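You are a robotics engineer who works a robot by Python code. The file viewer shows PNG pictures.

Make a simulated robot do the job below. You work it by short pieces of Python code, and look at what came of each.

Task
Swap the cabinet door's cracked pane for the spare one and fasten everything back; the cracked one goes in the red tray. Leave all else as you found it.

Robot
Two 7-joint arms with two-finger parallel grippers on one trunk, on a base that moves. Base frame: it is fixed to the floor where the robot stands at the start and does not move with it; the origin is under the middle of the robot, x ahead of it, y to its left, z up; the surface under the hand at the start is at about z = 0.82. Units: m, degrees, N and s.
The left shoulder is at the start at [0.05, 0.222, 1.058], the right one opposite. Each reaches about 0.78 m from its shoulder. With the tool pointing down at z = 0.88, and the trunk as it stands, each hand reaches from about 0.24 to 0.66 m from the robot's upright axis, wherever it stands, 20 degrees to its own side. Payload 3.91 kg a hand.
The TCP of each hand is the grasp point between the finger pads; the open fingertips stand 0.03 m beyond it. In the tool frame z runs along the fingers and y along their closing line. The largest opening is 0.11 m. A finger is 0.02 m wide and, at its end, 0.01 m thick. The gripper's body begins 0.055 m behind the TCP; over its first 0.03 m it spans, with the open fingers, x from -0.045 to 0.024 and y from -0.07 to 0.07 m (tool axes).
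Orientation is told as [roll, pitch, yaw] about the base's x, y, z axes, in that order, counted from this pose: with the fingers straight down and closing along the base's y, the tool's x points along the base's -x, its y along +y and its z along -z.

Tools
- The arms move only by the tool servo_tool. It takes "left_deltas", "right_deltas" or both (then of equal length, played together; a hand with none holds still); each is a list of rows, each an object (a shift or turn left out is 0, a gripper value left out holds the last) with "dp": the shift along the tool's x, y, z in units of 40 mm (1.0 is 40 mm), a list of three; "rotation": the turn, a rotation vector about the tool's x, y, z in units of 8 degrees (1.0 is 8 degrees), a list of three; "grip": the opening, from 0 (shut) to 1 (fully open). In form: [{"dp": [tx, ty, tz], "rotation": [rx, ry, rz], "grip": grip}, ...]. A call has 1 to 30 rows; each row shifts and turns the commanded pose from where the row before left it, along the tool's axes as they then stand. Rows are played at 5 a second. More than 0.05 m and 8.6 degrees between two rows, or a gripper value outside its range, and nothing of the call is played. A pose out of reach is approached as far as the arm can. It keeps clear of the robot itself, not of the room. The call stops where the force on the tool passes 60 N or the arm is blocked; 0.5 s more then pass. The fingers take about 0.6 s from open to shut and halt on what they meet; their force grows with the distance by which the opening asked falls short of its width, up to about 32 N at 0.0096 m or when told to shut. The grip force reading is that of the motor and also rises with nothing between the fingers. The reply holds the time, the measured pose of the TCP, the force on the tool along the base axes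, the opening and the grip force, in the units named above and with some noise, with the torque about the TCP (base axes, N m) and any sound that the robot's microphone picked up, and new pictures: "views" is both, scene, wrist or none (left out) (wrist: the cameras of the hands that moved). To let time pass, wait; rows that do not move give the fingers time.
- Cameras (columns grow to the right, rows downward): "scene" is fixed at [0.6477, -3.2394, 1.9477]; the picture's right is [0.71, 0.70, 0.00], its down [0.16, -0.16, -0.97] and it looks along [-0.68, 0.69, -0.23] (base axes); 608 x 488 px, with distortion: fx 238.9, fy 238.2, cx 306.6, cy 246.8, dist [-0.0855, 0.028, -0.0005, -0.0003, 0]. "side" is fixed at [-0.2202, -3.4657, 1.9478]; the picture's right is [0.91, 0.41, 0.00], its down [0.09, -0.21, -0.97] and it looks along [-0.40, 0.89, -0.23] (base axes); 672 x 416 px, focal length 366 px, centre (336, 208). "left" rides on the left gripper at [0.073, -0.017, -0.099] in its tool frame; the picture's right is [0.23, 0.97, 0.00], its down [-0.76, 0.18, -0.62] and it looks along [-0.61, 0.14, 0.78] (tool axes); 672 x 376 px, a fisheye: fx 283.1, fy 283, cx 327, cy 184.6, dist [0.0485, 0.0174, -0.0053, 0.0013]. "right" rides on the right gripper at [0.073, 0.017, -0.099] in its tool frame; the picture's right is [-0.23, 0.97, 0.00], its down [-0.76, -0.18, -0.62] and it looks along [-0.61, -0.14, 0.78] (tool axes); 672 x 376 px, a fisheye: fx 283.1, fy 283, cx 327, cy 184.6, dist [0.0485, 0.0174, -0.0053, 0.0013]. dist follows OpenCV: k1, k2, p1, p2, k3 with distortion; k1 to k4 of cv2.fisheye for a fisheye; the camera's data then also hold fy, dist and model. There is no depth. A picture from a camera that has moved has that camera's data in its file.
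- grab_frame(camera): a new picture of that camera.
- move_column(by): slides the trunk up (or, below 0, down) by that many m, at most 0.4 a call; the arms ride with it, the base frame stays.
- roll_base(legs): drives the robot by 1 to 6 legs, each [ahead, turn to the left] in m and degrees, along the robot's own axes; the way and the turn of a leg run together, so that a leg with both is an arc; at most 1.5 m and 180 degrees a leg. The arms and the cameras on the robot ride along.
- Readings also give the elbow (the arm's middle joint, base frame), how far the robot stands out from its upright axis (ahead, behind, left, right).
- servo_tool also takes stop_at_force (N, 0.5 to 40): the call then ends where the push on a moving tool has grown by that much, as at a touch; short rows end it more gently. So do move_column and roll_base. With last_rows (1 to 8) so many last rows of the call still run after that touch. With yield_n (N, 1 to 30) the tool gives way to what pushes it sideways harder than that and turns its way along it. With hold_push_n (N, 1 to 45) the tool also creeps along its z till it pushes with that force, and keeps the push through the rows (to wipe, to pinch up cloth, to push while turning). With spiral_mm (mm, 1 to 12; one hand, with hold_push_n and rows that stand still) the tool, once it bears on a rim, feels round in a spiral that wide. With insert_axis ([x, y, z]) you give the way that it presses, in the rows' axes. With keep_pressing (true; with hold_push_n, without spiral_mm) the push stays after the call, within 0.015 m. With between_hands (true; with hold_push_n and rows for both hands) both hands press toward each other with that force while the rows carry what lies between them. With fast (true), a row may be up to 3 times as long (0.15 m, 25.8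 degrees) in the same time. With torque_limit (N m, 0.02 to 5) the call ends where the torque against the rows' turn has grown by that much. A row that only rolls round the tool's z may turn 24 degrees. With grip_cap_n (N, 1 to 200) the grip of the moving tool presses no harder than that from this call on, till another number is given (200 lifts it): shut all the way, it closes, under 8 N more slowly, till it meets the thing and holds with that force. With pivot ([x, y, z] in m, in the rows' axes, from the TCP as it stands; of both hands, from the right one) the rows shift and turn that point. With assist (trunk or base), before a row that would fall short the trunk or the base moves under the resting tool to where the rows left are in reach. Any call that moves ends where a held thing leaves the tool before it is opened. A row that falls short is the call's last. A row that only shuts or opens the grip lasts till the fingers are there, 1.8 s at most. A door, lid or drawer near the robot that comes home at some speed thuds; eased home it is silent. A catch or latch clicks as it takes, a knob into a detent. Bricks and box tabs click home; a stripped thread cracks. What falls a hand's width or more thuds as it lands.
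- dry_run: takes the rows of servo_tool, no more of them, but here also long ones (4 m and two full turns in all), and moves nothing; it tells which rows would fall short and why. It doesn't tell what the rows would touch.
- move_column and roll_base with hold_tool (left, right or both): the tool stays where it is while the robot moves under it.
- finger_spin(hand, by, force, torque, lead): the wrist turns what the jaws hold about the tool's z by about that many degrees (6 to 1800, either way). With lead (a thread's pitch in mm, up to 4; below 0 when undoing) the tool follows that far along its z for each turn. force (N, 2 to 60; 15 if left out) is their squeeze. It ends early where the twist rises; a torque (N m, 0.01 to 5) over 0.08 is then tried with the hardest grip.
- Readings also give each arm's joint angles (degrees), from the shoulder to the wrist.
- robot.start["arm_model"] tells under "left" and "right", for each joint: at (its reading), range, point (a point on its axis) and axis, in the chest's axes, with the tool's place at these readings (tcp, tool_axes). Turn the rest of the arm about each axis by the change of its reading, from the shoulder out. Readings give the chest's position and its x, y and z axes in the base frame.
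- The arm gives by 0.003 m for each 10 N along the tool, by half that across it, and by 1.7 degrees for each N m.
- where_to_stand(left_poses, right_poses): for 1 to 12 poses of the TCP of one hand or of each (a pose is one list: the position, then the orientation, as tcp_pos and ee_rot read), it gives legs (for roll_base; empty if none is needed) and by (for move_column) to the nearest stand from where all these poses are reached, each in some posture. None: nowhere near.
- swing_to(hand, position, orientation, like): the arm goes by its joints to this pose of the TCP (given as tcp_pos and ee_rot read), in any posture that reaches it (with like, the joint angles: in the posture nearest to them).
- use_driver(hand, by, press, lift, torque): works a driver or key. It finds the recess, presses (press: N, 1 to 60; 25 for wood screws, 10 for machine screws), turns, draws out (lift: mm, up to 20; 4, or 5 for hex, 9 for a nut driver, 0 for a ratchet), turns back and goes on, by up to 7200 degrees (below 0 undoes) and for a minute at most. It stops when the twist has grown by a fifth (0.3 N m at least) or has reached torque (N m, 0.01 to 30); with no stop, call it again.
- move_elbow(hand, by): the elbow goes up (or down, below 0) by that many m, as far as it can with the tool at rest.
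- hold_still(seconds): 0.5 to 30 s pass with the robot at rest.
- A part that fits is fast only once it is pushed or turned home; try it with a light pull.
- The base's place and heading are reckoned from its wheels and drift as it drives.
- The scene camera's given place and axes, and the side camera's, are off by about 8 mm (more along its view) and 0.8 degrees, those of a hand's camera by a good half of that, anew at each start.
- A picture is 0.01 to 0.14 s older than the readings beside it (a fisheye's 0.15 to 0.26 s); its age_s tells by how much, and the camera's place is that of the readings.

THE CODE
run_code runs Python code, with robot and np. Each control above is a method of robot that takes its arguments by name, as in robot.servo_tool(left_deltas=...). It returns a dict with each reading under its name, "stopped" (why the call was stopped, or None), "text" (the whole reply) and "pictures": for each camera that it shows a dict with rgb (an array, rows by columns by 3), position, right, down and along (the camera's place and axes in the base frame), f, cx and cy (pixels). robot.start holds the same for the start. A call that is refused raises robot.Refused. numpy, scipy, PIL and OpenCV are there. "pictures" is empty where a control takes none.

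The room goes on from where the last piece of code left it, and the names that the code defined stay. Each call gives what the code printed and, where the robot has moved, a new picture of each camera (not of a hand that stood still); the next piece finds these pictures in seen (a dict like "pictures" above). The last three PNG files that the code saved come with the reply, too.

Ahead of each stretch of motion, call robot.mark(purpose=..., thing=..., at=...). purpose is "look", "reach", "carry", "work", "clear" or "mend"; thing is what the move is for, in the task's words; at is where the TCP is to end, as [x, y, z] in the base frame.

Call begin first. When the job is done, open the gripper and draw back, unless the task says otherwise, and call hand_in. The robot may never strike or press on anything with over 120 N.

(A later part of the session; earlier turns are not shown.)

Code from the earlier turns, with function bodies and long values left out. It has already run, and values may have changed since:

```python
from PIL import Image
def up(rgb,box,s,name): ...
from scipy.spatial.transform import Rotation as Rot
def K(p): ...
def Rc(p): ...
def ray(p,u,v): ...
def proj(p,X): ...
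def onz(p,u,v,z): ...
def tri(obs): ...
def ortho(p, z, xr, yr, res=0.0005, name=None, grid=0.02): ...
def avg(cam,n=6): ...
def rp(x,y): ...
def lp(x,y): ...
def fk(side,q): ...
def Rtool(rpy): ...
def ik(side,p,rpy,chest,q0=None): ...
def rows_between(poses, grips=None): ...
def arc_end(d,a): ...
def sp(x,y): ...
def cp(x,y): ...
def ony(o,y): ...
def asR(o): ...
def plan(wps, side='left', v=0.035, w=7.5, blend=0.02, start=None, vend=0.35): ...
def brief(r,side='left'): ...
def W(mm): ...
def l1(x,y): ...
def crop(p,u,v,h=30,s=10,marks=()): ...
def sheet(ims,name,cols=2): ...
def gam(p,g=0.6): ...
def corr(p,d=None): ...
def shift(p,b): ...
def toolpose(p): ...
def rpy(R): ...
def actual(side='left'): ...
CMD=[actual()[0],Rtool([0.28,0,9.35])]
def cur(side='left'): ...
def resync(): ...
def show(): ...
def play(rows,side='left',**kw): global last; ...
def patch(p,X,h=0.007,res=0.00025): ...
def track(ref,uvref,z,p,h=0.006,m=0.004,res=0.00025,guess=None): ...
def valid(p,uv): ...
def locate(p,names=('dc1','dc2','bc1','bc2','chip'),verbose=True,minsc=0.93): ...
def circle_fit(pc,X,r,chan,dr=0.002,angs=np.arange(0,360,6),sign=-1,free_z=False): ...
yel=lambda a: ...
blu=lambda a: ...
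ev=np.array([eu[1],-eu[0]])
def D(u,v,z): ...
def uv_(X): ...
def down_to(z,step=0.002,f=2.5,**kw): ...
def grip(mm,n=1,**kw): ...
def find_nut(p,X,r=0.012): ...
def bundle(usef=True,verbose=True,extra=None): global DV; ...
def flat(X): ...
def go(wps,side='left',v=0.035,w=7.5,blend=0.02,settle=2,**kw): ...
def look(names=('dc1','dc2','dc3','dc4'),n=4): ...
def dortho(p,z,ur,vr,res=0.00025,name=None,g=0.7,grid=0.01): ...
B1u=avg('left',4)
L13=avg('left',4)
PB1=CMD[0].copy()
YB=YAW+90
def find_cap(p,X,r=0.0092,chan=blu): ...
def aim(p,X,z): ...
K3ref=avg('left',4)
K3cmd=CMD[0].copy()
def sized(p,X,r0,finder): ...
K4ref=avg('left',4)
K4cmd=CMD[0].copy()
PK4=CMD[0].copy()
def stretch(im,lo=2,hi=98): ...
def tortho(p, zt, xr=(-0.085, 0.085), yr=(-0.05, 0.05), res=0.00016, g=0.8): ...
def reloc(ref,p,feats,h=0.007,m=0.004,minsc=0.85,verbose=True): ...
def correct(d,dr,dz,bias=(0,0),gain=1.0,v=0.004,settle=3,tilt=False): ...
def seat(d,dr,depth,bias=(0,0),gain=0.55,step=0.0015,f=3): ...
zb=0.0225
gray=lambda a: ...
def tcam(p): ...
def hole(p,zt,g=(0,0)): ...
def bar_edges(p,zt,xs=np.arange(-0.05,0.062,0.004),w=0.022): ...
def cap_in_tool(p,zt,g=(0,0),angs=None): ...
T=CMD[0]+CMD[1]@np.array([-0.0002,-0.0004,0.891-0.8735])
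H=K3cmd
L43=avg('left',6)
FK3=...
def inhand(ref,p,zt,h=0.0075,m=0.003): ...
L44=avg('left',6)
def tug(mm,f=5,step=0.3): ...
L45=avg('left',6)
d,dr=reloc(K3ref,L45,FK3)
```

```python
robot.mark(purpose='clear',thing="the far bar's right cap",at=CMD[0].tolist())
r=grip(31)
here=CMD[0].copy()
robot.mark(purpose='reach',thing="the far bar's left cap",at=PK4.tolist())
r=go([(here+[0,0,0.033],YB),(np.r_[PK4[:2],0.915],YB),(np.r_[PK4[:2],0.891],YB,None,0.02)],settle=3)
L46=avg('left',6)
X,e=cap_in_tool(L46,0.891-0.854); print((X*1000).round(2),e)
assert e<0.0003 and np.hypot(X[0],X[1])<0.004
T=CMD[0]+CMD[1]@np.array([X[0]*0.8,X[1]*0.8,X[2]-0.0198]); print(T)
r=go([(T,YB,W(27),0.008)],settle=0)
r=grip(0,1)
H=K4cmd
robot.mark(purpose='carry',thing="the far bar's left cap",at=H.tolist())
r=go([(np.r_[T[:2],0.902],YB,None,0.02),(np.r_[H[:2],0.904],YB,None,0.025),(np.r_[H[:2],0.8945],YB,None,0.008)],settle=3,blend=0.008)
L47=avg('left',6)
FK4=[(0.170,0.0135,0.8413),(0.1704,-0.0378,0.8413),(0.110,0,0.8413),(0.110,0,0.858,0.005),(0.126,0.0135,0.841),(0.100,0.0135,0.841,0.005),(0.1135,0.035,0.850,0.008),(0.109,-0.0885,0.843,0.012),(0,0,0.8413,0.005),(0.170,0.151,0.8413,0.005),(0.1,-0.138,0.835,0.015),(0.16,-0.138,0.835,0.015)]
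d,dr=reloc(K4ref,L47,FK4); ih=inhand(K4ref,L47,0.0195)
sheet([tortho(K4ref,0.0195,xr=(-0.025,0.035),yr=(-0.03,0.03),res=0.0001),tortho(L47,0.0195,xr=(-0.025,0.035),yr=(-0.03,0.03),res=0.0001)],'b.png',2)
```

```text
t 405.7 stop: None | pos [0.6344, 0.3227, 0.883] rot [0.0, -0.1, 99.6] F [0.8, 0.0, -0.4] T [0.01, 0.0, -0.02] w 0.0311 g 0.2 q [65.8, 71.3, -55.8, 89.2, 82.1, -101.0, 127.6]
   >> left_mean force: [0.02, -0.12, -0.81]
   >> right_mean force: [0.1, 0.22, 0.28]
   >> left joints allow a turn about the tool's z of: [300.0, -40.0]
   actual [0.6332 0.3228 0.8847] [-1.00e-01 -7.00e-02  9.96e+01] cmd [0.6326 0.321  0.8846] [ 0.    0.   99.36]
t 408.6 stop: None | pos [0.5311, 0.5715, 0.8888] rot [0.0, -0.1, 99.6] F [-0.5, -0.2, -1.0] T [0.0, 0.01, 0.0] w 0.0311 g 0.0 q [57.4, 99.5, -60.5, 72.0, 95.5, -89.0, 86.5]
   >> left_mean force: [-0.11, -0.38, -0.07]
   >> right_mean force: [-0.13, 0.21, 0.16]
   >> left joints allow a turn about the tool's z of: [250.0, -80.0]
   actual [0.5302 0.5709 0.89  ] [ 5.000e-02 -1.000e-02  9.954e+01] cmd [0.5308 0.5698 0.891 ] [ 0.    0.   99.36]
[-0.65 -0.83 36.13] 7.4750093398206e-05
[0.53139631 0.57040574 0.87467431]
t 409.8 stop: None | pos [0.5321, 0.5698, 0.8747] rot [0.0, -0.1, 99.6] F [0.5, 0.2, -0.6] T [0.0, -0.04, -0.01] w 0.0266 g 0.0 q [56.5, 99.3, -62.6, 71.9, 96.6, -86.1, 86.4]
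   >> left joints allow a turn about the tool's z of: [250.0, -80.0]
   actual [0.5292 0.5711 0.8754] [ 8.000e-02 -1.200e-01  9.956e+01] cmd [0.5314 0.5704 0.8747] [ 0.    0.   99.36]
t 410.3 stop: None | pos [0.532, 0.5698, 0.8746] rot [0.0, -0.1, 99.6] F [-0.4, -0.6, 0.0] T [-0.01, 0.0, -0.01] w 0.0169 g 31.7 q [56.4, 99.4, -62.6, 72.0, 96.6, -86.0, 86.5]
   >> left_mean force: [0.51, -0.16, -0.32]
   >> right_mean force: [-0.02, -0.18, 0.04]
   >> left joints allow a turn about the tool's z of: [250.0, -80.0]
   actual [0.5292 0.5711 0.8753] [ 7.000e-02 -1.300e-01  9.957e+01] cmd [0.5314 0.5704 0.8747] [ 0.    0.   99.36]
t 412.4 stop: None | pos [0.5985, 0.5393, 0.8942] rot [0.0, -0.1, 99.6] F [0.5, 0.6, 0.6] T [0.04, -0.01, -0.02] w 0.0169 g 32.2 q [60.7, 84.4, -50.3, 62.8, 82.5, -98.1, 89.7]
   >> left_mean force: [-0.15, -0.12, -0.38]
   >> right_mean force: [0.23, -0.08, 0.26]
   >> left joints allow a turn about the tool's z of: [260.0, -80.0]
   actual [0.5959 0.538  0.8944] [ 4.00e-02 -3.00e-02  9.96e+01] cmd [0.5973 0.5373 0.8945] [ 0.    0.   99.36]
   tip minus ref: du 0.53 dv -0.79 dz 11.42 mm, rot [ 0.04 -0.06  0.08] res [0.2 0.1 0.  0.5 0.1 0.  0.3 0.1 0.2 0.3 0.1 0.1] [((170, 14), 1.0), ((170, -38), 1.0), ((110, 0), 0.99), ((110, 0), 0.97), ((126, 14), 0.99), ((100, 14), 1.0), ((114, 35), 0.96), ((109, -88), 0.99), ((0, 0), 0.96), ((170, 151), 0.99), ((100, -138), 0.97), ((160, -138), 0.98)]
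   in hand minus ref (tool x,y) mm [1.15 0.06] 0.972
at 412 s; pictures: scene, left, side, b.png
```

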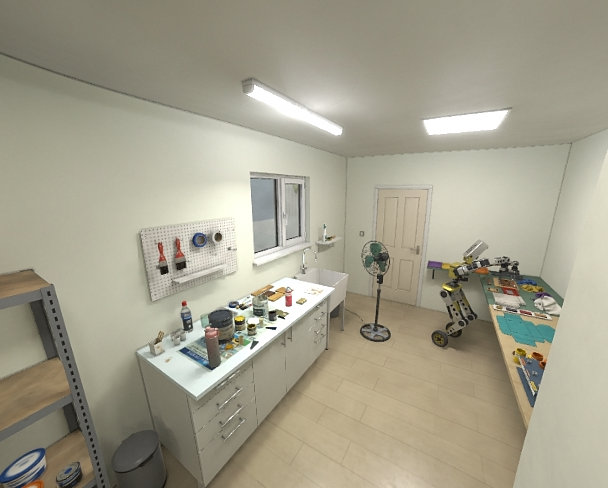

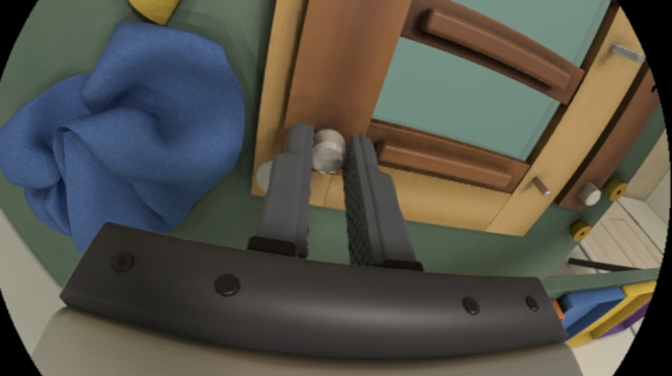

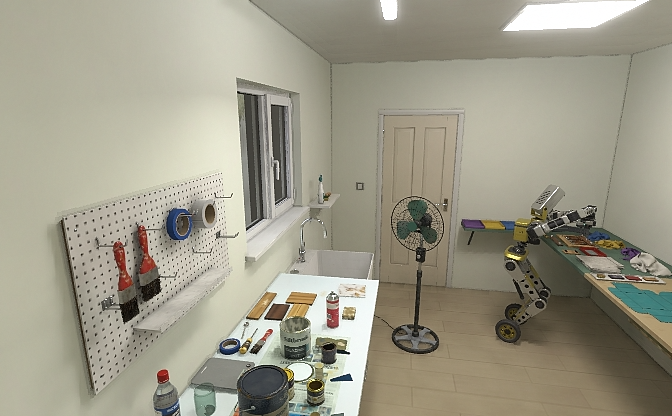

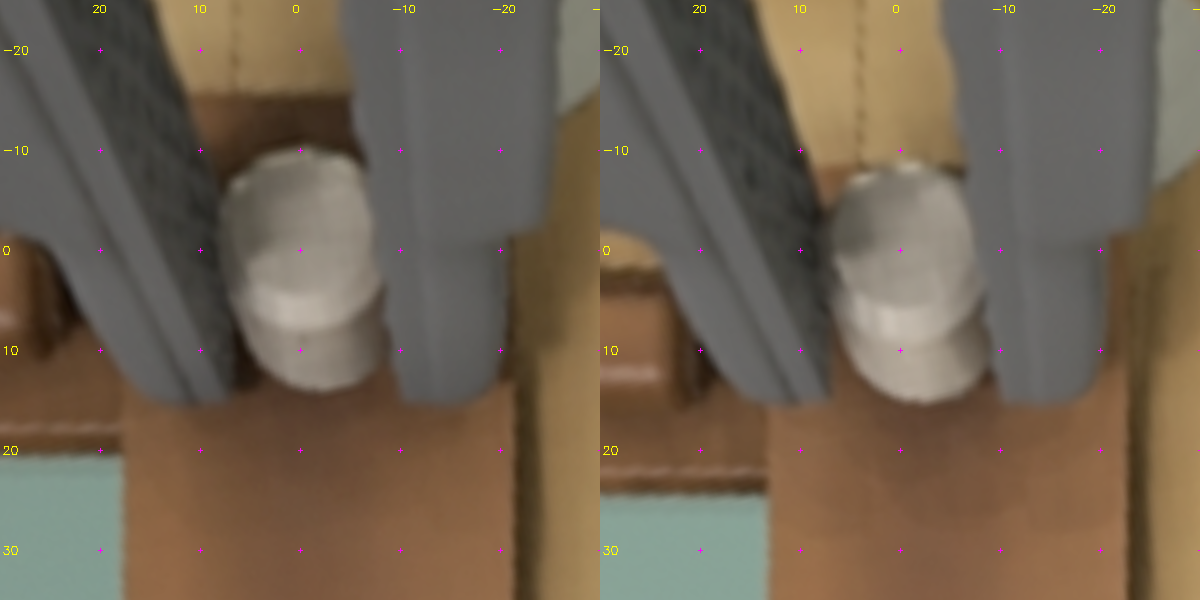

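```python
robot.mark(purpose='work',thing="press the left cap home on its pin",at=H.tolist())
r=seat(np.r_[-0.0007*ev,0],dr*0,0.017,gain=1,step=0.0015,f=12)
L48=avg('left',6); d,dr=reloc(K4ref,L48,FK4)
assert 'snap' in r['text']
robot.mark(purpose='work',thing="check the left cap with a light pull",at=(CMD[0]+[0,0,0.001]).tolist())
r=tug(np.clip((r['left_contact_force'][2]+2.3)*0.3,0.7,2.0))
L48=avg('left',6); d,dr=reloc(K4ref,L48,FK4)
```

```text
t 415.4 stop: stopped in row 12 (left hand): the force on the tool changed by as much as was asked; the commanded pose now lies on the row's line, as far along as the tool got | pos [0.5985, 0.5382, 0.884] rot [-0.3, -0.2, 99.7] F [1.6, -0.1, 2.7] T [-0.02, 0.03, 0.0] w 0.0169 g 31.7 q [58.9, 84.7, -50.9, 63.0, 83.7, -95.7, 89.9]
   >> left joints allow a turn about the tool's z of: [260.0, -80.0]
   >> heard: snap
   >> stopped in row 12 (left hand): the force on the tool changed by as much as was asked; the commanded pose now lies on the row's line, as far along as the tool got
   actual [0.5975 0.5399 0.885 ] [-0.27 -0.14 99.66] cmd [0.5975 0.5399 0.885 ] [-0.27 -0.14 99.66]
   tip minus ref: du 1.13 dv -0.07 dz 0.43 mm, rot [ 0.18 -0.33  0.17] res [0.2 0.2 0.1 0.2 0.  0.1 0.1 0.1 0.1 0.4 0.1 0.1] [((170, 14), 1.0), ((170, -38), 1.0), ((110, 0), 1.0), ((110, 0), 0.99), ((126, 14), 0.99), ((100, 14), 1.0), ((114, 35), 0.98), ((109, -88), 1.0), ((0, 0), 0.98), ((170, 151), 1.0), ((100, -138), 0.99), ((160, -138), 1.0)]
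t 417.1 stop: None | pos [0.5986, 0.5382, 0.884] rot [-0.2, -0.1, 99.7] F [-0.3, -0.2, -2.0] T [-0.01, 0.05, -0.01] w 0.0169 g 32.3 q [59.0, 84.6, -50.8, 62.9, 83.6, -95.9, 89.8]
   >> left_mean force: [0.31, 0.04, -2.04]
   >> right_mean force: [0.09, -0.35, 0.36]
   >> left joints allow a turn about the tool's z of: [260.0, -80.0]
   actual [0.5976 0.54   0.885 ] [-0.16 -0.12 99.64] cmd [0.598  0.5374 0.886 ] [ 0.    0.   99.36]
   tip minus ref: du 1.20 dv -0.10 dz 0.35 mm, rot [ 0.13 -0.22  0.14] res [0.1 0.1 0.1 0.1 0.1 0.1 0.1 0.  0.2 0.3 0.1 0.1] [((170, 14), 1.0), ((170, -38), 1.0), ((110, 0), 1.0), ((110, 0), 0.99), ((126, 14), 0.99), ((100, 14), 1.0), ((114, 35), 0.98), ((109, -88), 1.0), ((0, 0), 0.98), ((170, 151), 1.0), ((100, -138), 1.0), ((160, -138), 1.0)]
at 417 s; pictures: scene, left, side
```

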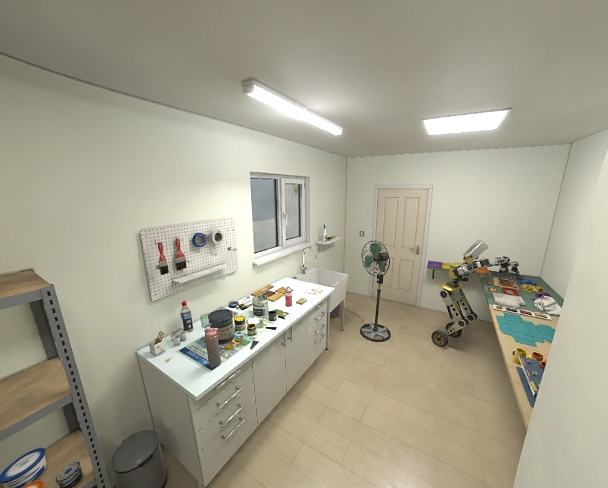

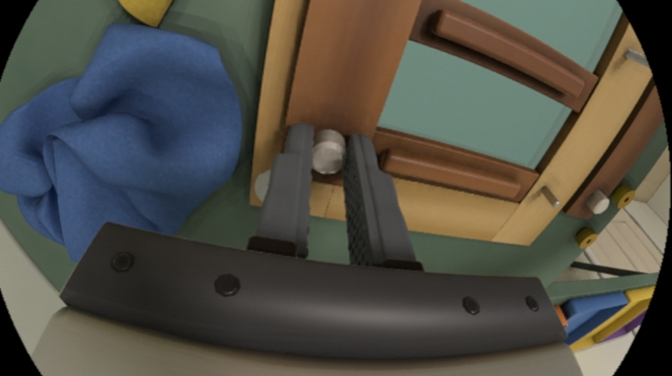

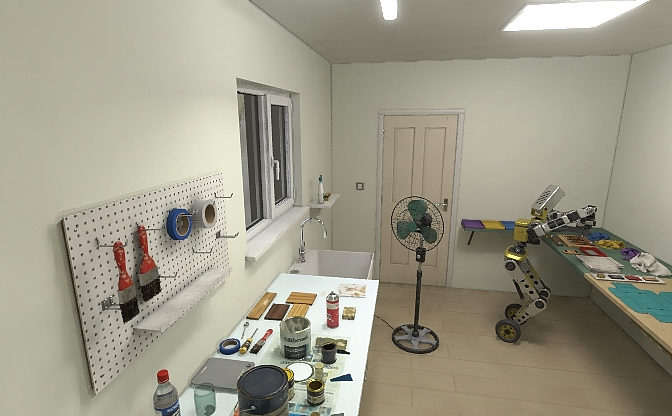

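```python
robot.mark(purpose='clear',thing="the far bar's left cap",at=CMD[0].tolist())
r=grip(31)
here=CMD[0].copy(); CL=D(0.1095,-0.0885,0.8622); PK2=D(0.151,0.045,0.879)
wps=[(here+[0,0,0.033],YB),(np.r_[CL[:2],0.915],YB),(np.r_[CL[:2],0.880],YB,None,0.02)]
print(robot.dry_run(left_deltas=plan(wps))['text'])
robot.mark(purpose='reach',thing="the near bar's left cap",at=CL.tolist())
r=go(wps,settle=3)
L49=avg('left',6); up(L49['rgb'],(0,0,672,376),2,'a.png')
X,e=cap_in_tool(L49,0.880-0.8425); print((X*1000).round(2),e)
sheet([tortho(L49,X[2],xr=(-0.035,0.025),yr=(-0.03,0.03),res=0.0001),tortho(L49,X[2]+0.0127,xr=(-0.035,0.025),yr=(-0.03,0.03),res=0.0001)],'b.png',2)
CR=D(-0.109,-0.0888,0.8622)
def tilted(yaw,t): return Rtool([0,0,yaw])@Rot.from_euler('y',t,degrees=True).as_matrix()
for yaw,t in ((YB,0),(YB,20),(80,14),(70,12),(60,11)):
    Rr=tilted(yaw,t); tip=CR+[0,0,-0.029]; pp=tip-Rr[:,2]*0.03
    seq=[cur(),(np.r_[PK2[:2],0.91],asR(YB)),(pp+[0,0,0.04],Rr),(pp,Rr)]
    print(yaw,t,Rr[:,2].round(2),robot.dry_run(left_deltas=rows_between(seq))['text'])
```

```text
t 417.7 stop: None | pos [0.5986, 0.5389, 0.884] rot [-0.2, -0.1, 99.7] F [-0.7, -0.1, 0.6] T [-0.02, 0.01, -0.01] w 0.0309 g 0.1 q [59.1, 84.5, -50.7, 62.8, 83.4, -96.1, 89.8]
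   >> left_mean force: [0.41, 0.13, -1.3]
   >> right_mean force: [-0.51, 0.1, -0.05]
   >> left joints allow a turn about the tool's z of: [260.0, -80.0]
   actual [0.5967 0.539  0.8842] [-1.600e-01 -4.000e-02  9.962e+01] cmd [0.598  0.5374 0.886 ] [ 0.    0.   99.36]
every row is in reach
t 420.6 stop: None | pos [0.3461, 0.4979, 0.8776] rot [-0.2, -0.1, 99.7] F [-0.1, -0.6, -0.2] T [-0.01, 0.0, -0.03] w 0.0309 g 0.0 q [66.2, 138.1, -82.6, 118.4, 101.5, -73.9, 92.7]
   >> left_mean force: [-0.12, 0.08, -0.23]
   >> right_mean force: [0.18, -0.06, 0.08]
   >> left joints allow a turn about the tool's z of: [260.0, -80.0]
   actual [0.3459 0.4966 0.8783] [-2.000e-01 -9.000e-02  9.964e+01] cmd [0.3466 0.4974 0.88  ] [ 0.    0.   99.36]
[ 0.19 -1.91 34.21] 6.280757229404268e-05
99.35807833886115 0 [ 0.  0. -1.] left hand would fall short: row 2, 3 (row 2: joint 4 at its end (1 is at the shoulder); short by 0.026 m and 0.0 degrees; the last pose is in reach with the trunk moved by 0.1 m; with assist the robot looks for a place from which the rows are in reach)
99.35807833886115 20 [ 0.06 -0.34 -0.94] every row is in reach
80 14 [-0.04 -0.24 -0.97] every row is in reach
70 12 [-0.07 -0.2  -0.98] every row is in reach
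60 11 [-0.1  -0.17 -0.98] every row is in reach
at 421 s; pictures: scene, left, side, a.png, b.png
```

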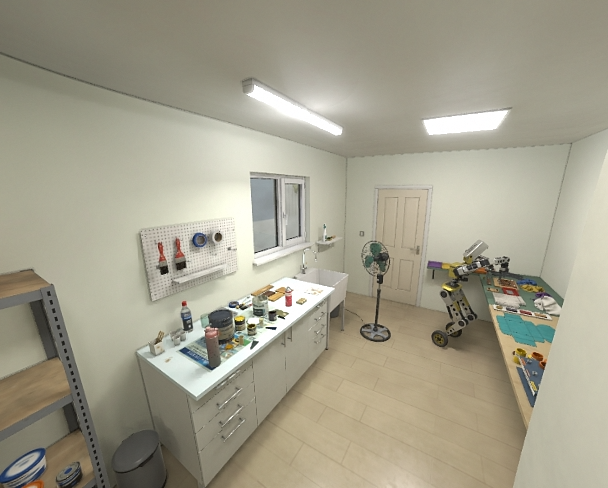

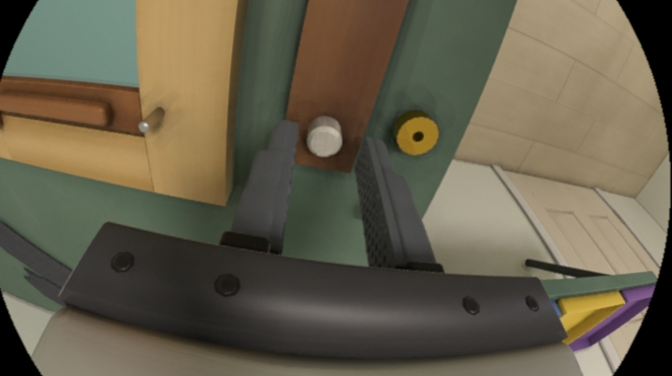

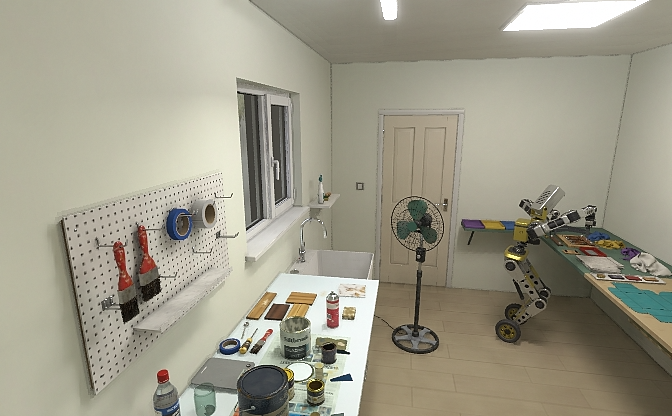

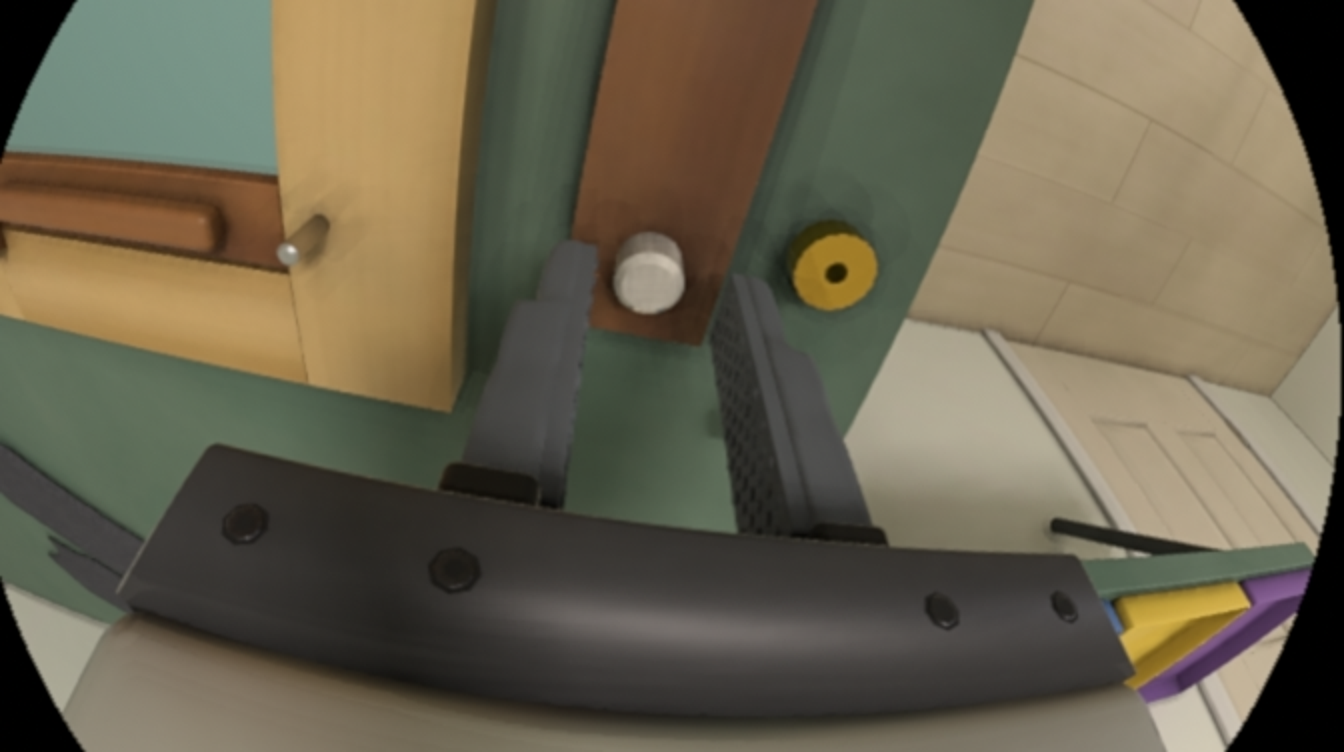

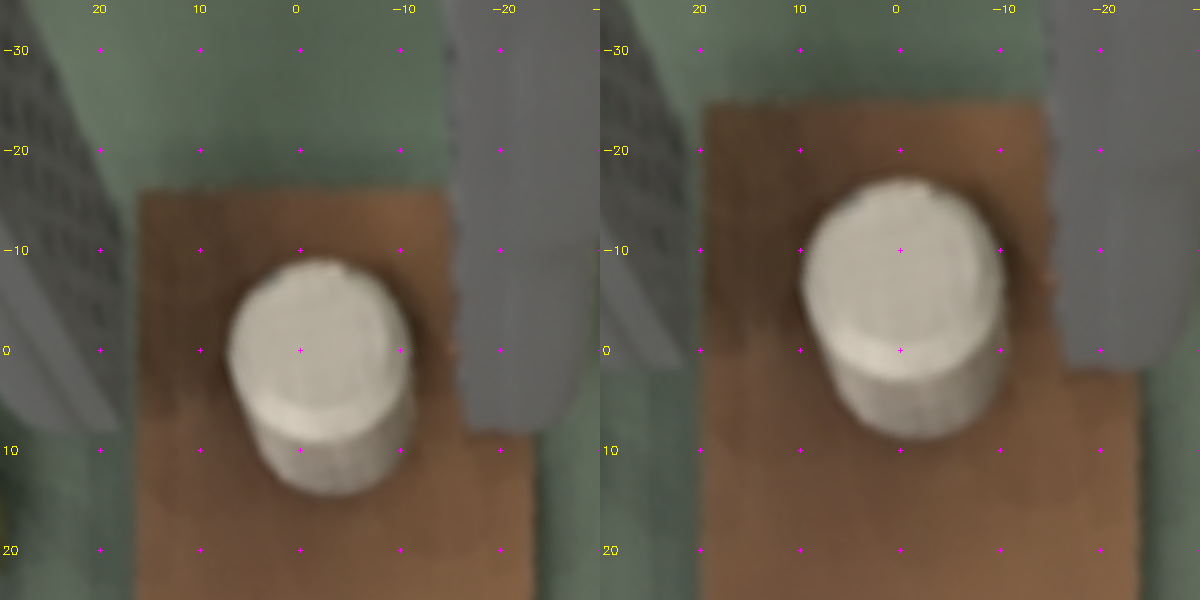

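```python
T=CMD[0]+CMD[1]@np.array([X[0],X[1]*0.8,X[2]-0.0192]); print(T)
r=go([(T,YB,W(26),0.008)],settle=0)
r=grip(0,1)
PK2=D(0.151,0.05,T[2]+0.0116+0.005)
robot.mark(purpose='carry',thing="the near bar's left cap",at=PK2.tolist())
r=go([(np.r_[T[:2],0.906],YB),(np.r_[PK2[:2],0.906],YB),(PK2,YB,None,0.015)],v=0.03,settle=0,blend=0.015)
r=down_to(0.869); PK2=CMD[0].copy(); print(PK2)
assert r['stopped']
robot.mark(purpose='clear',thing="the near bar's left cap",at=PK2.tolist())
grip(30)
RT=tilted(75,14); tipz=0.8297+0.0042
CRp=np.r_[CR[:2],0.837]; CRp=CRp-RT[:,2]*((0.837-tipz)/abs(RT[2,2])*-1+0.03); print(CRp,CRp+RT[:,2]*0.03)
wps=[(np.r_[PK2[:2],0.915],YB),(CRp+[0,0,0.055],RT),(CRp+[0,0,0.018],RT,None,0.02)]
print(robot.dry_run(left_deltas=plan(wps+[(CRp,RT)]))['text'])
```

```text
[0.34818664 0.49743757 0.86498626]
t 421.5 stop: None | pos [0.3493, 0.4983, 0.8623] rot [-0.2, -0.1, 99.7] F [0.0, 0.4, 0.2] T [-0.02, 0.0, 0.0] w 0.026 g 0.0 q [66.2, 136.9, -85.2, 118.2, 99.9, -71.5, 93.3]
   >> left joints allow a turn about the tool's z of: [260.0, -80.0]
   actual [0.3472 0.4982 0.8643] [-0.13 -0.19 99.68] cmd [0.3482 0.4974 0.865 ] [ 0.    0.   99.36]
t 422.3 stop: None | pos [0.3494, 0.4983, 0.8623] rot [-0.2, -0.2, 99.7] F [0.3, 0.5, 0.4] T [-0.02, -0.02, -0.02] w 0.0173 g 31.8 q [66.2, 136.9, -85.2, 118.2, 99.9, -71.5, 93.3]
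   >> left_mean force: [-0.02, 0.05, 0.03]
   >> right_mean force: [-0.18, 0.03, -0.24]
   >> left joints allow a turn about the tool's z of: [260.0, -80.0]
   actual [0.3472 0.4983 0.8642] [-0.13 -0.2  99.69] cmd [0.3482 0.4974 0.865 ] [ 0.    0.   99.36]
t 424.4 stop: None | pos [0.4773, 0.5608, 0.8808] rot [-0.2, -0.2, 99.7] F [0.3, 0.4, -0.3] T [-0.02, -0.01, 0.01] w 0.0173 g 32.5 q [58.9, 111.5, -70.5, 86.0, 101.5, -81.0, 88.4]
   >> left joints allow a turn about the tool's z of: [260.0, -80.0]
   actual [0.4748 0.5606 0.8811] [-1.700e-01  4.000e-02  9.969e+01] cmd [0.4766 0.5608 0.8816] [ 0.    0.   99.36]
t 426.1 stop: stopped in row 6 (left hand): the force on the tool changed by as much as was asked; the commanded pose now lies on the row's line, as far along as the tool got | pos [0.4768, 0.5615, 0.8743] rot [-0.2, -0.1, 99.6] F [-0.9, -0.4, 1.0] T [-0.01, 0.02, 0.0] w 0.0173 g 32.3 q [58.7, 111.3, -71.5, 86.0, 101.7, -79.8, 88.4]
   >> left joints allow a turn about the tool's z of: [260.0, -80.0]
   >> stopped in row 6 (left hand): the force on the tool changed by as much as was asked; the commanded pose now lies on the row's line, as far along as the tool got
   actual [0.4766 0.5625 0.8745] [-0.21 -0.15 99.58] cmd [0.4766 0.5625 0.8745] [-0.21 -0.15 99.58]
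[0.47655673 0.56083997 0.8744197 ]
t 426.7 stop: None | pos [0.4767, 0.5615, 0.8743] rot [-0.2, -0.1, 99.7] F [-0.2, 0.2, -0.5] T [-0.01, -0.03, 0.01] w 0.03 g 0.0 q [58.7, 111.3, -71.5, 86.1, 101.7, -79.8, 88.4]
   >> left_mean force: [-0.21, 0.1, 0.06]
   >> right_mean force: [-0.42, 0.04, 0.08]
   >> left joints allow a turn about the tool's z of: [260.0, -80.0]
   actual [0.4765 0.5624 0.8744] [-0.19 -0.14 99.58] cmd [0.4766 0.5608 0.8744] [ 0.    0.   99.36]
[0.3835594  0.28799454 0.86300887] [0.38168098 0.28098418 0.8339    ]
every row is in reach
at 427 s; pictures: scene, left, side
```

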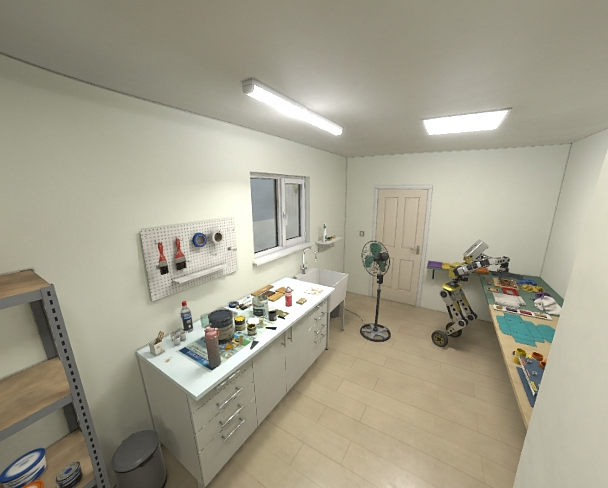

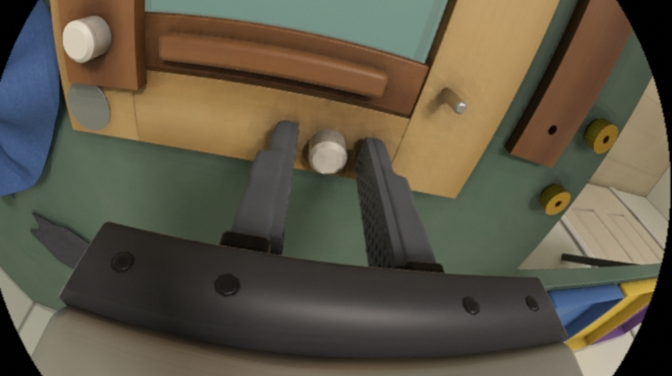

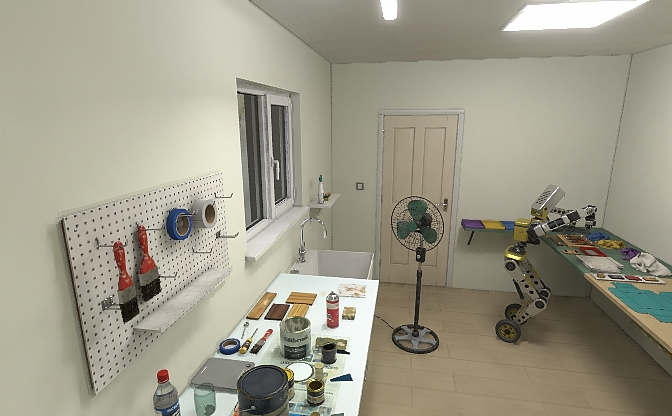

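```python
robot.mark(purpose='reach',thing="the near bar's right cap",at=CRp.tolist())
r=go(wps,settle=3)
L50=avg('left',6); up(L50['rgb'],(0,0,672,376),2,'a.png')
X,e=sized(corr(L50),np.r_[CR[:2],0.8425],0.00898,find_cap); t,R=toolpose(L50)
want=X+(CRp-np.r_[CR[:2],0.8425]); dl=want-t; print(X.round(4),e,'move',dl.round(4))
```

```text
t 430.0 stop: None | pos [0.3858, 0.2885, 0.8794] rot [0.0, 13.9, 75.3] F [0.3, -0.4, -0.2] T [0.04, -0.01, 0.01] w 0.03 g 0.1 q [64.6, 120.2, -71.5, 140.8, 108.6, -73.5, 107.3]
   >> left_mean force: [0.05, 0.3, 0.1]
   >> right_mean force: [-0.04, 0.37, 0.59]
   >> left joints allow a turn about the tool's z of: [280.0, -70.0]
   actual [0.3845 0.2872 0.8802] [3.000e-02 1.392e+01 7.526e+01] cmd [0.3836 0.288  0.881 ] [ 0. 14. 75.]
[0.3837 0.2801 0.8454] 9.095061401818549e-05 move [ 0.001  -0.0008 -0.0143]
at 430 s; pictures: scene, left, side, a.png
```

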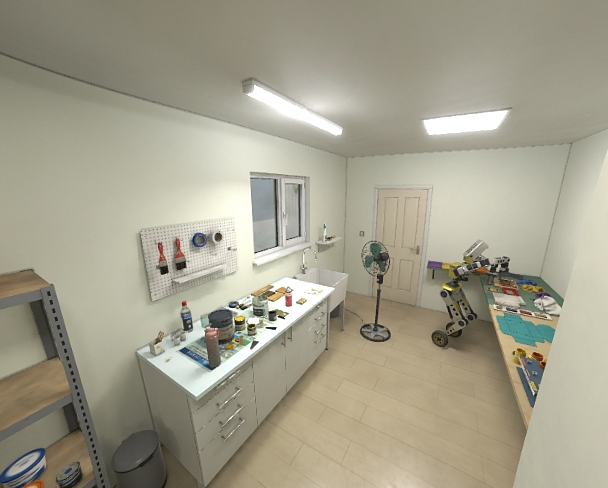

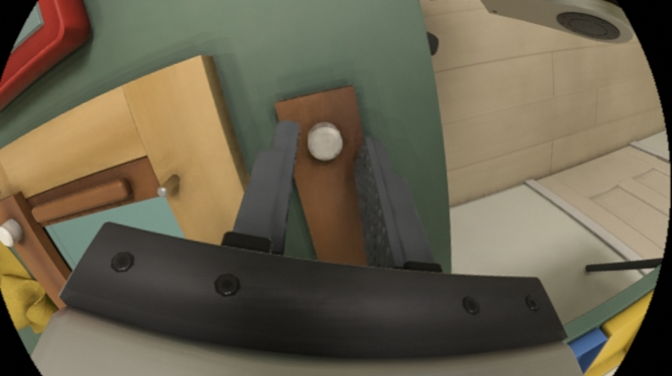

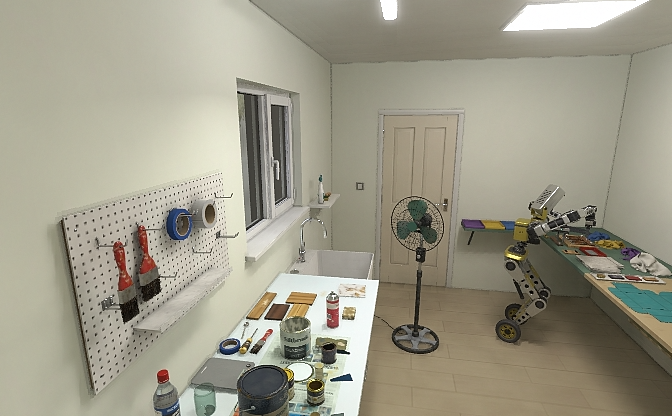

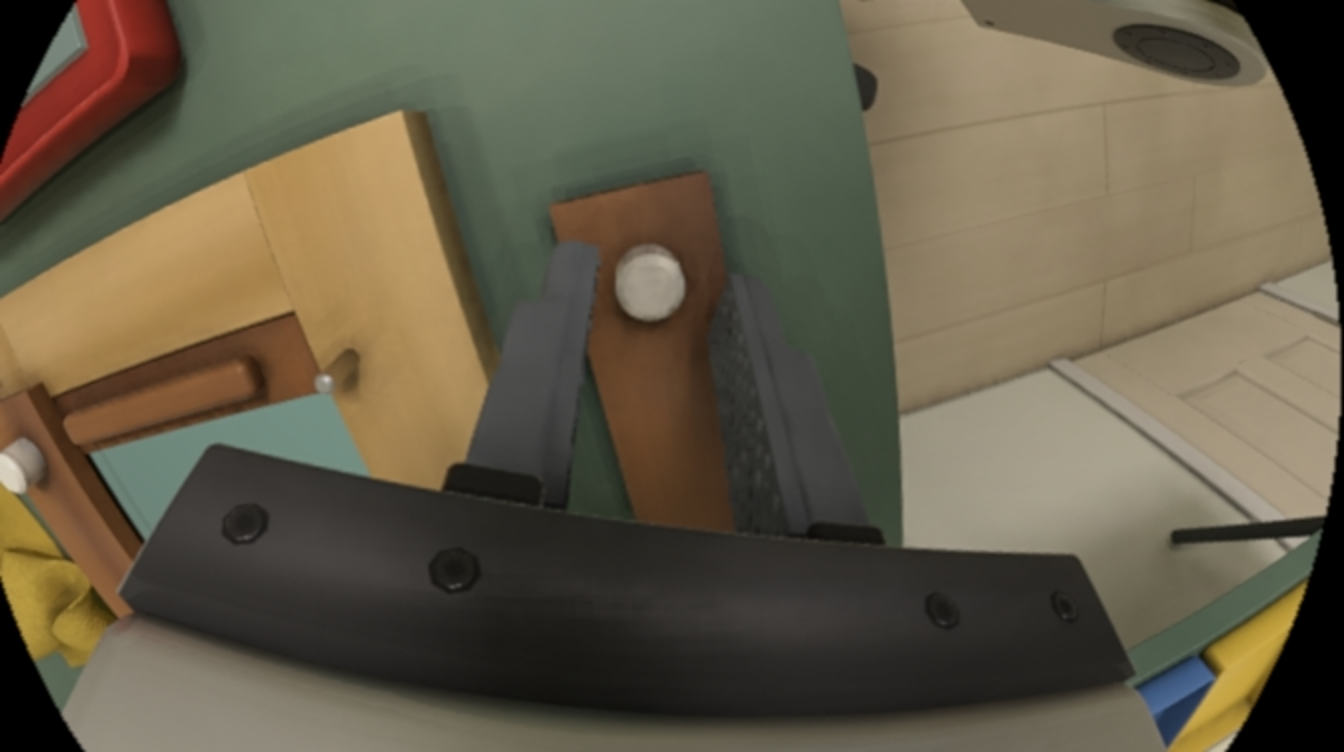

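```python
T=CMD[0]+[0.001,-0.0002,-0.0168]
r=go([(T,RT,W(27),0.008)],settle=0)
r=grip(0,1)
Rz=Rot.from_euler('z',YB-75,degrees=True).as_matrix(); RT2=Rz@RT
PK1=D(-0.151,0.05,0.8413); offs=Rz@(CRp-np.r_[CR[:2],0.8297]); PT=PK1+offs+[0,0,0.0012]
wps=[(T+[0,0,0.043],RT),(np.r_[PT[:2],0.908],RT2),(PT+[0,0,0.005],RT2,None,0.015)]
print(robot.dry_run(left_deltas=plan(wps))['text'])
robot.mark(purpose='carry',thing="the near bar's right cap",at=PT.tolist())
r=go(wps,v=0.03,settle=0,blend=0.015)
r=down_to(PT[2]-0.005); print(CMD[0],PT)
assert r['stopped']
robot.mark(purpose='clear',thing="the near bar's right cap",at=CMD[0].tolist())
grip(30)
L51=avg('left',4); X,e=sized(corr(L51),np.r_[PK1[:2],0.854],0.00898,find_cap); print(X,uv_(X),e)
```

```text
t 431.2 stop: None | pos [0.385, 0.2882, 0.8622] rot [0.0, 13.9, 75.3] F [-0.5, 0.4, 0.4] T [-0.04, -0.03, 0.01] w 0.0271 g 0.1 q [63.1, 119.4, -74.5, 140.7, 105.6, -70.2, 107.2]
   >> left joints allow a turn about the tool's z of: [280.0, -70.0]
   actual [0.3849 0.2875 0.8635] [2.000e-02 1.394e+01 7.520e+01] cmd [0.3846 0.2878 0.8642] [-0. 14. 75.]
t 431.8 stop: None | pos [0.385, 0.2882, 0.8622] rot [0.0, 13.9, 75.3] F [0.6, 0.0, 0.0] T [0.0, 0.03, 0.0] w 0.0166 g 32.5 q [63.1, 119.4, -74.5, 140.7, 105.6, -70.2, 107.2]
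   >> left_mean force: [-0.08, -0.17, 0.02]
   >> right_mean force: [-0.25, -0.17, -0.18]
   >> left joints allow a turn about the tool's z of: [280.0, -70.0]
   actual [0.3849 0.2875 0.8635] [3.000e-02 1.394e+01 7.520e+01] cmd [0.3846 0.2878 0.8642] [-0. 14. 75.]
every row is in reach
t 434.1 stop: None | pos [0.5256, 0.2692, 0.8794] rot [0.3, 13.9, 99.5] F [-0.2, -0.6, -0.1] T [0.06, -0.05, 0.0] w 0.0166 g 32.8 q [57.3, 92.9, -56.7, 118.5, 101.2, -79.7, 137.7]
   >> left joints allow a turn about the tool's z of: [310.0, -30.0]
   actual [0.5242 0.269  0.8803] [ 0.35 13.96 99.35] cmd [0.5246 0.2693 0.8808] [ 0.   14.   99.36]
t 435.6 stop: stopped in row 5 (left hand): the force on the tool changed by as much as was asked; the commanded pose now lies on the row's line, as far along as the tool got | pos [0.5253, 0.2694, 0.8739] rot [0.4, 13.9, 99.3] F [-0.9, 0.3, 0.8] T [-0.01, -0.01, 0.01] w 0.0166 g 32.0 q [56.6, 93.0, -57.2, 118.4, 100.8, -78.6, 137.3]
   >> left joints allow a turn about the tool's z of: [310.0, -30.0]
   >> stopped in row 5 (left hand): the force on the tool changed by as much as was asked; the commanded pose now lies on the row's line, as far along as the tool got
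   actual [0.5256 0.27   0.8741] [ 0.41 13.88 99.33] cmd [0.5256 0.27   0.8741] [ 0.41 13.88 99.33]
[0.52460872 0.26925761 0.87401564] [0.52460872 0.26925761 0.87580887]
t 436.2 stop: None | pos [0.5253, 0.2694, 0.8738] rot [0.4, 13.9, 99.3] F [0.0, 0.4, 0.2] T [0.02, 0.0, -0.03] w 0.0299 g 0.1 q [56.6, 93.0, -57.2, 118.4, 100.8, -78.6, 137.3]
   >> left_mean force: [0.08, 0.09, 0.04]
   >> right_mean force: [-0.38, 0.09, -0.24]
   >> left joints allow a turn about the tool's z of: [310.0, -30.0]
   actual [0.5256 0.2699 0.8741] [ 0.41 13.89 99.33] cmd [0.5246 0.2693 0.874 ] [ 0.   14.   99.36]
[0.52690608 0.26344476 0.85463762] [-0.1506  0.0513] 6.94554773777922e-05
at 436 s; pictures: scene, left, side
```

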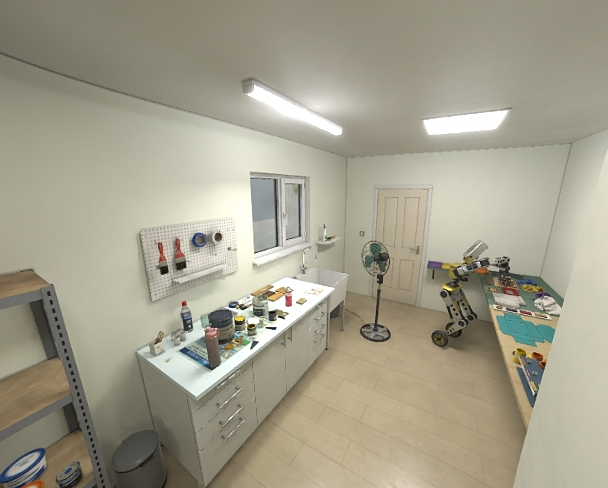

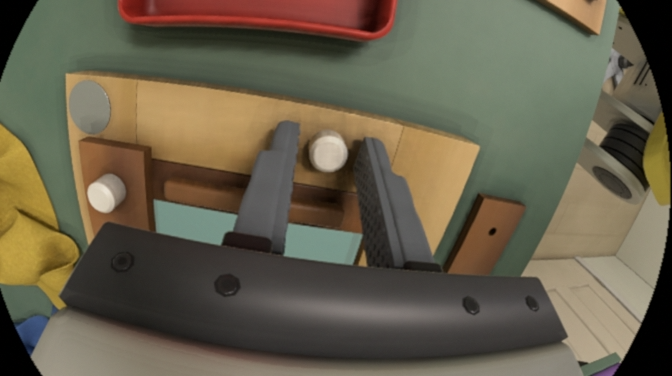

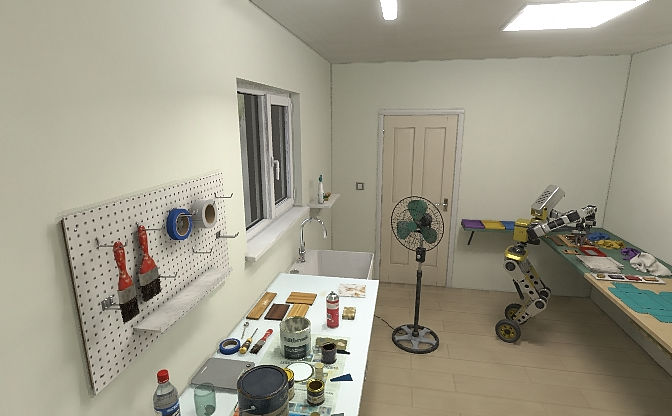

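```python
PK1=D(-0.151,0.0507,0.8735)
here=CMD[0].copy()
wps=[(here+[0,0,0.04],RT2),(np.r_[PB1[:2],0.915],YB,W(57)),(np.r_[PB1[:2],0.871],YB,None,0.02)]
print(robot.dry_run(left_deltas=plan(wps))['text'])
robot.mark(purpose='reach',thing="the near clamp bar",at=PB1.tolist())
r=go(wps,settle=3)
L52=avg('left',6)
for n,p,z in (('B1u',B1u,zb),('L13',L13,zb),('now',L52,zb+0.871-PB1[2])):
    s,e=hole(p,z); be=bar_edges(p,z); print(n,(s*1000).round(2),round(e*1000,3),'edges y0',(be[:,1]*1000).round(2),'deg',np.degrees(be[:,0]).round(2))
sheet([tortho(B1u,zb,yr=(-0.04,0.04)),tortho(L52,zb+0.871-PB1[2],yr=(-0.04,0.04))],'b.png',2)
```

```text
every row is in reach
t 439.1 stop: None | pos [0.3666, 0.3893, 0.8708] rot [0.1, 0.1, 99.6] F [0.6, -0.6, 0.3] T [-0.01, 0.0, -0.05] w 0.0569 g 0.0 q [62.8, 133.5, -76.5, 136.8, 98.1, -72.1, 117.1]
   >> left_mean force: [0.11, -0.34, -0.26]
   >> right_mean force: [-0.16, -0.19, 0.07]
   >> left joints allow a turn about the tool's z of: [290.0, -50.0]
   actual [0.3643 0.3897 0.8718] [1.500e-01 9.000e-02 9.957e+01] cmd [0.3649 0.3894 0.871 ] [ 0.    0.   99.36]
B1u [-0.1  -0.26  3.55] 0.046 edges y0 [ 21.58 -21.65] deg [ 0.21 -1.23]
L13 [-0.12 -0.24  3.55] 0.045 edges y0 [ 21.82 -22.75] deg [0.29 0.1 ]
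now [-0.19 -1.19  3.51] 0.055 edges y0 [ 21.15 -23.8 ] deg [-0.03  0.19]
at 439 s; pictures: scene, left, side, b.png
```

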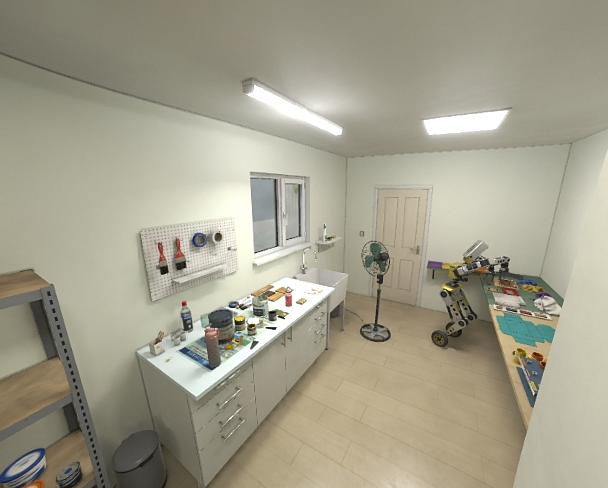

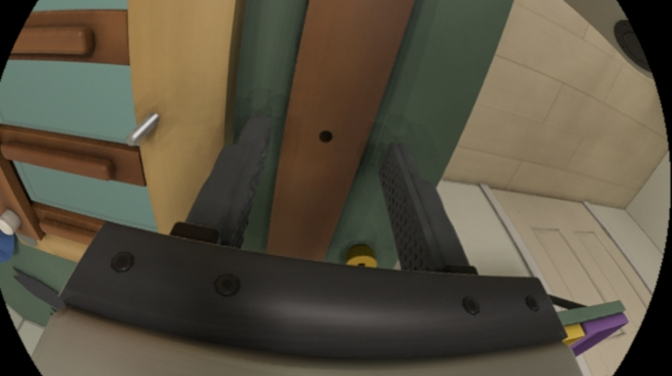

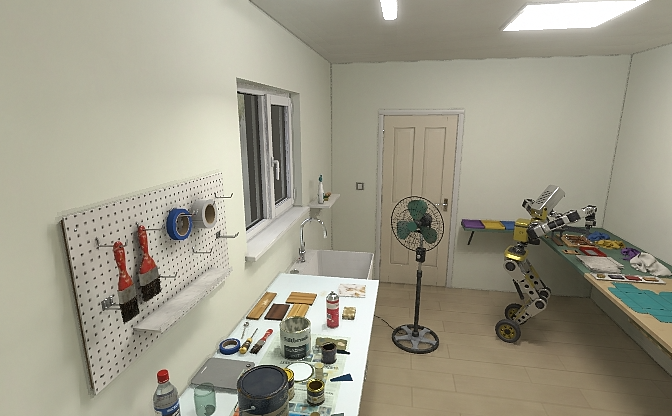

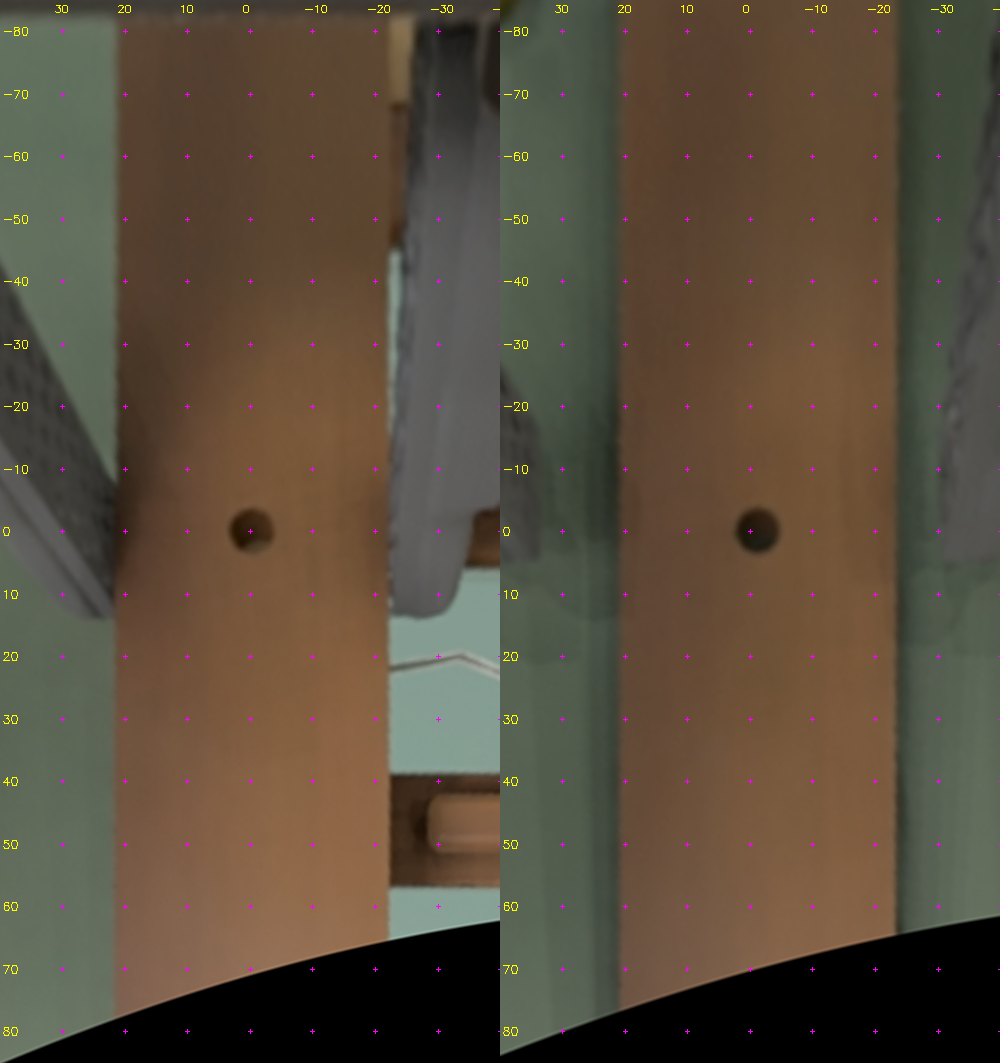

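```python
p=avg('left',4); Image.fromarray(p['rgb']).resize((1344,752),Image.BICUBIC).save('a.png')
Image.fromarray(B1u['rgb']).resize((1344,752),Image.BICUBIC).save('b.png')
```

```text
at 439 s; pictures: a.png, b.png
```

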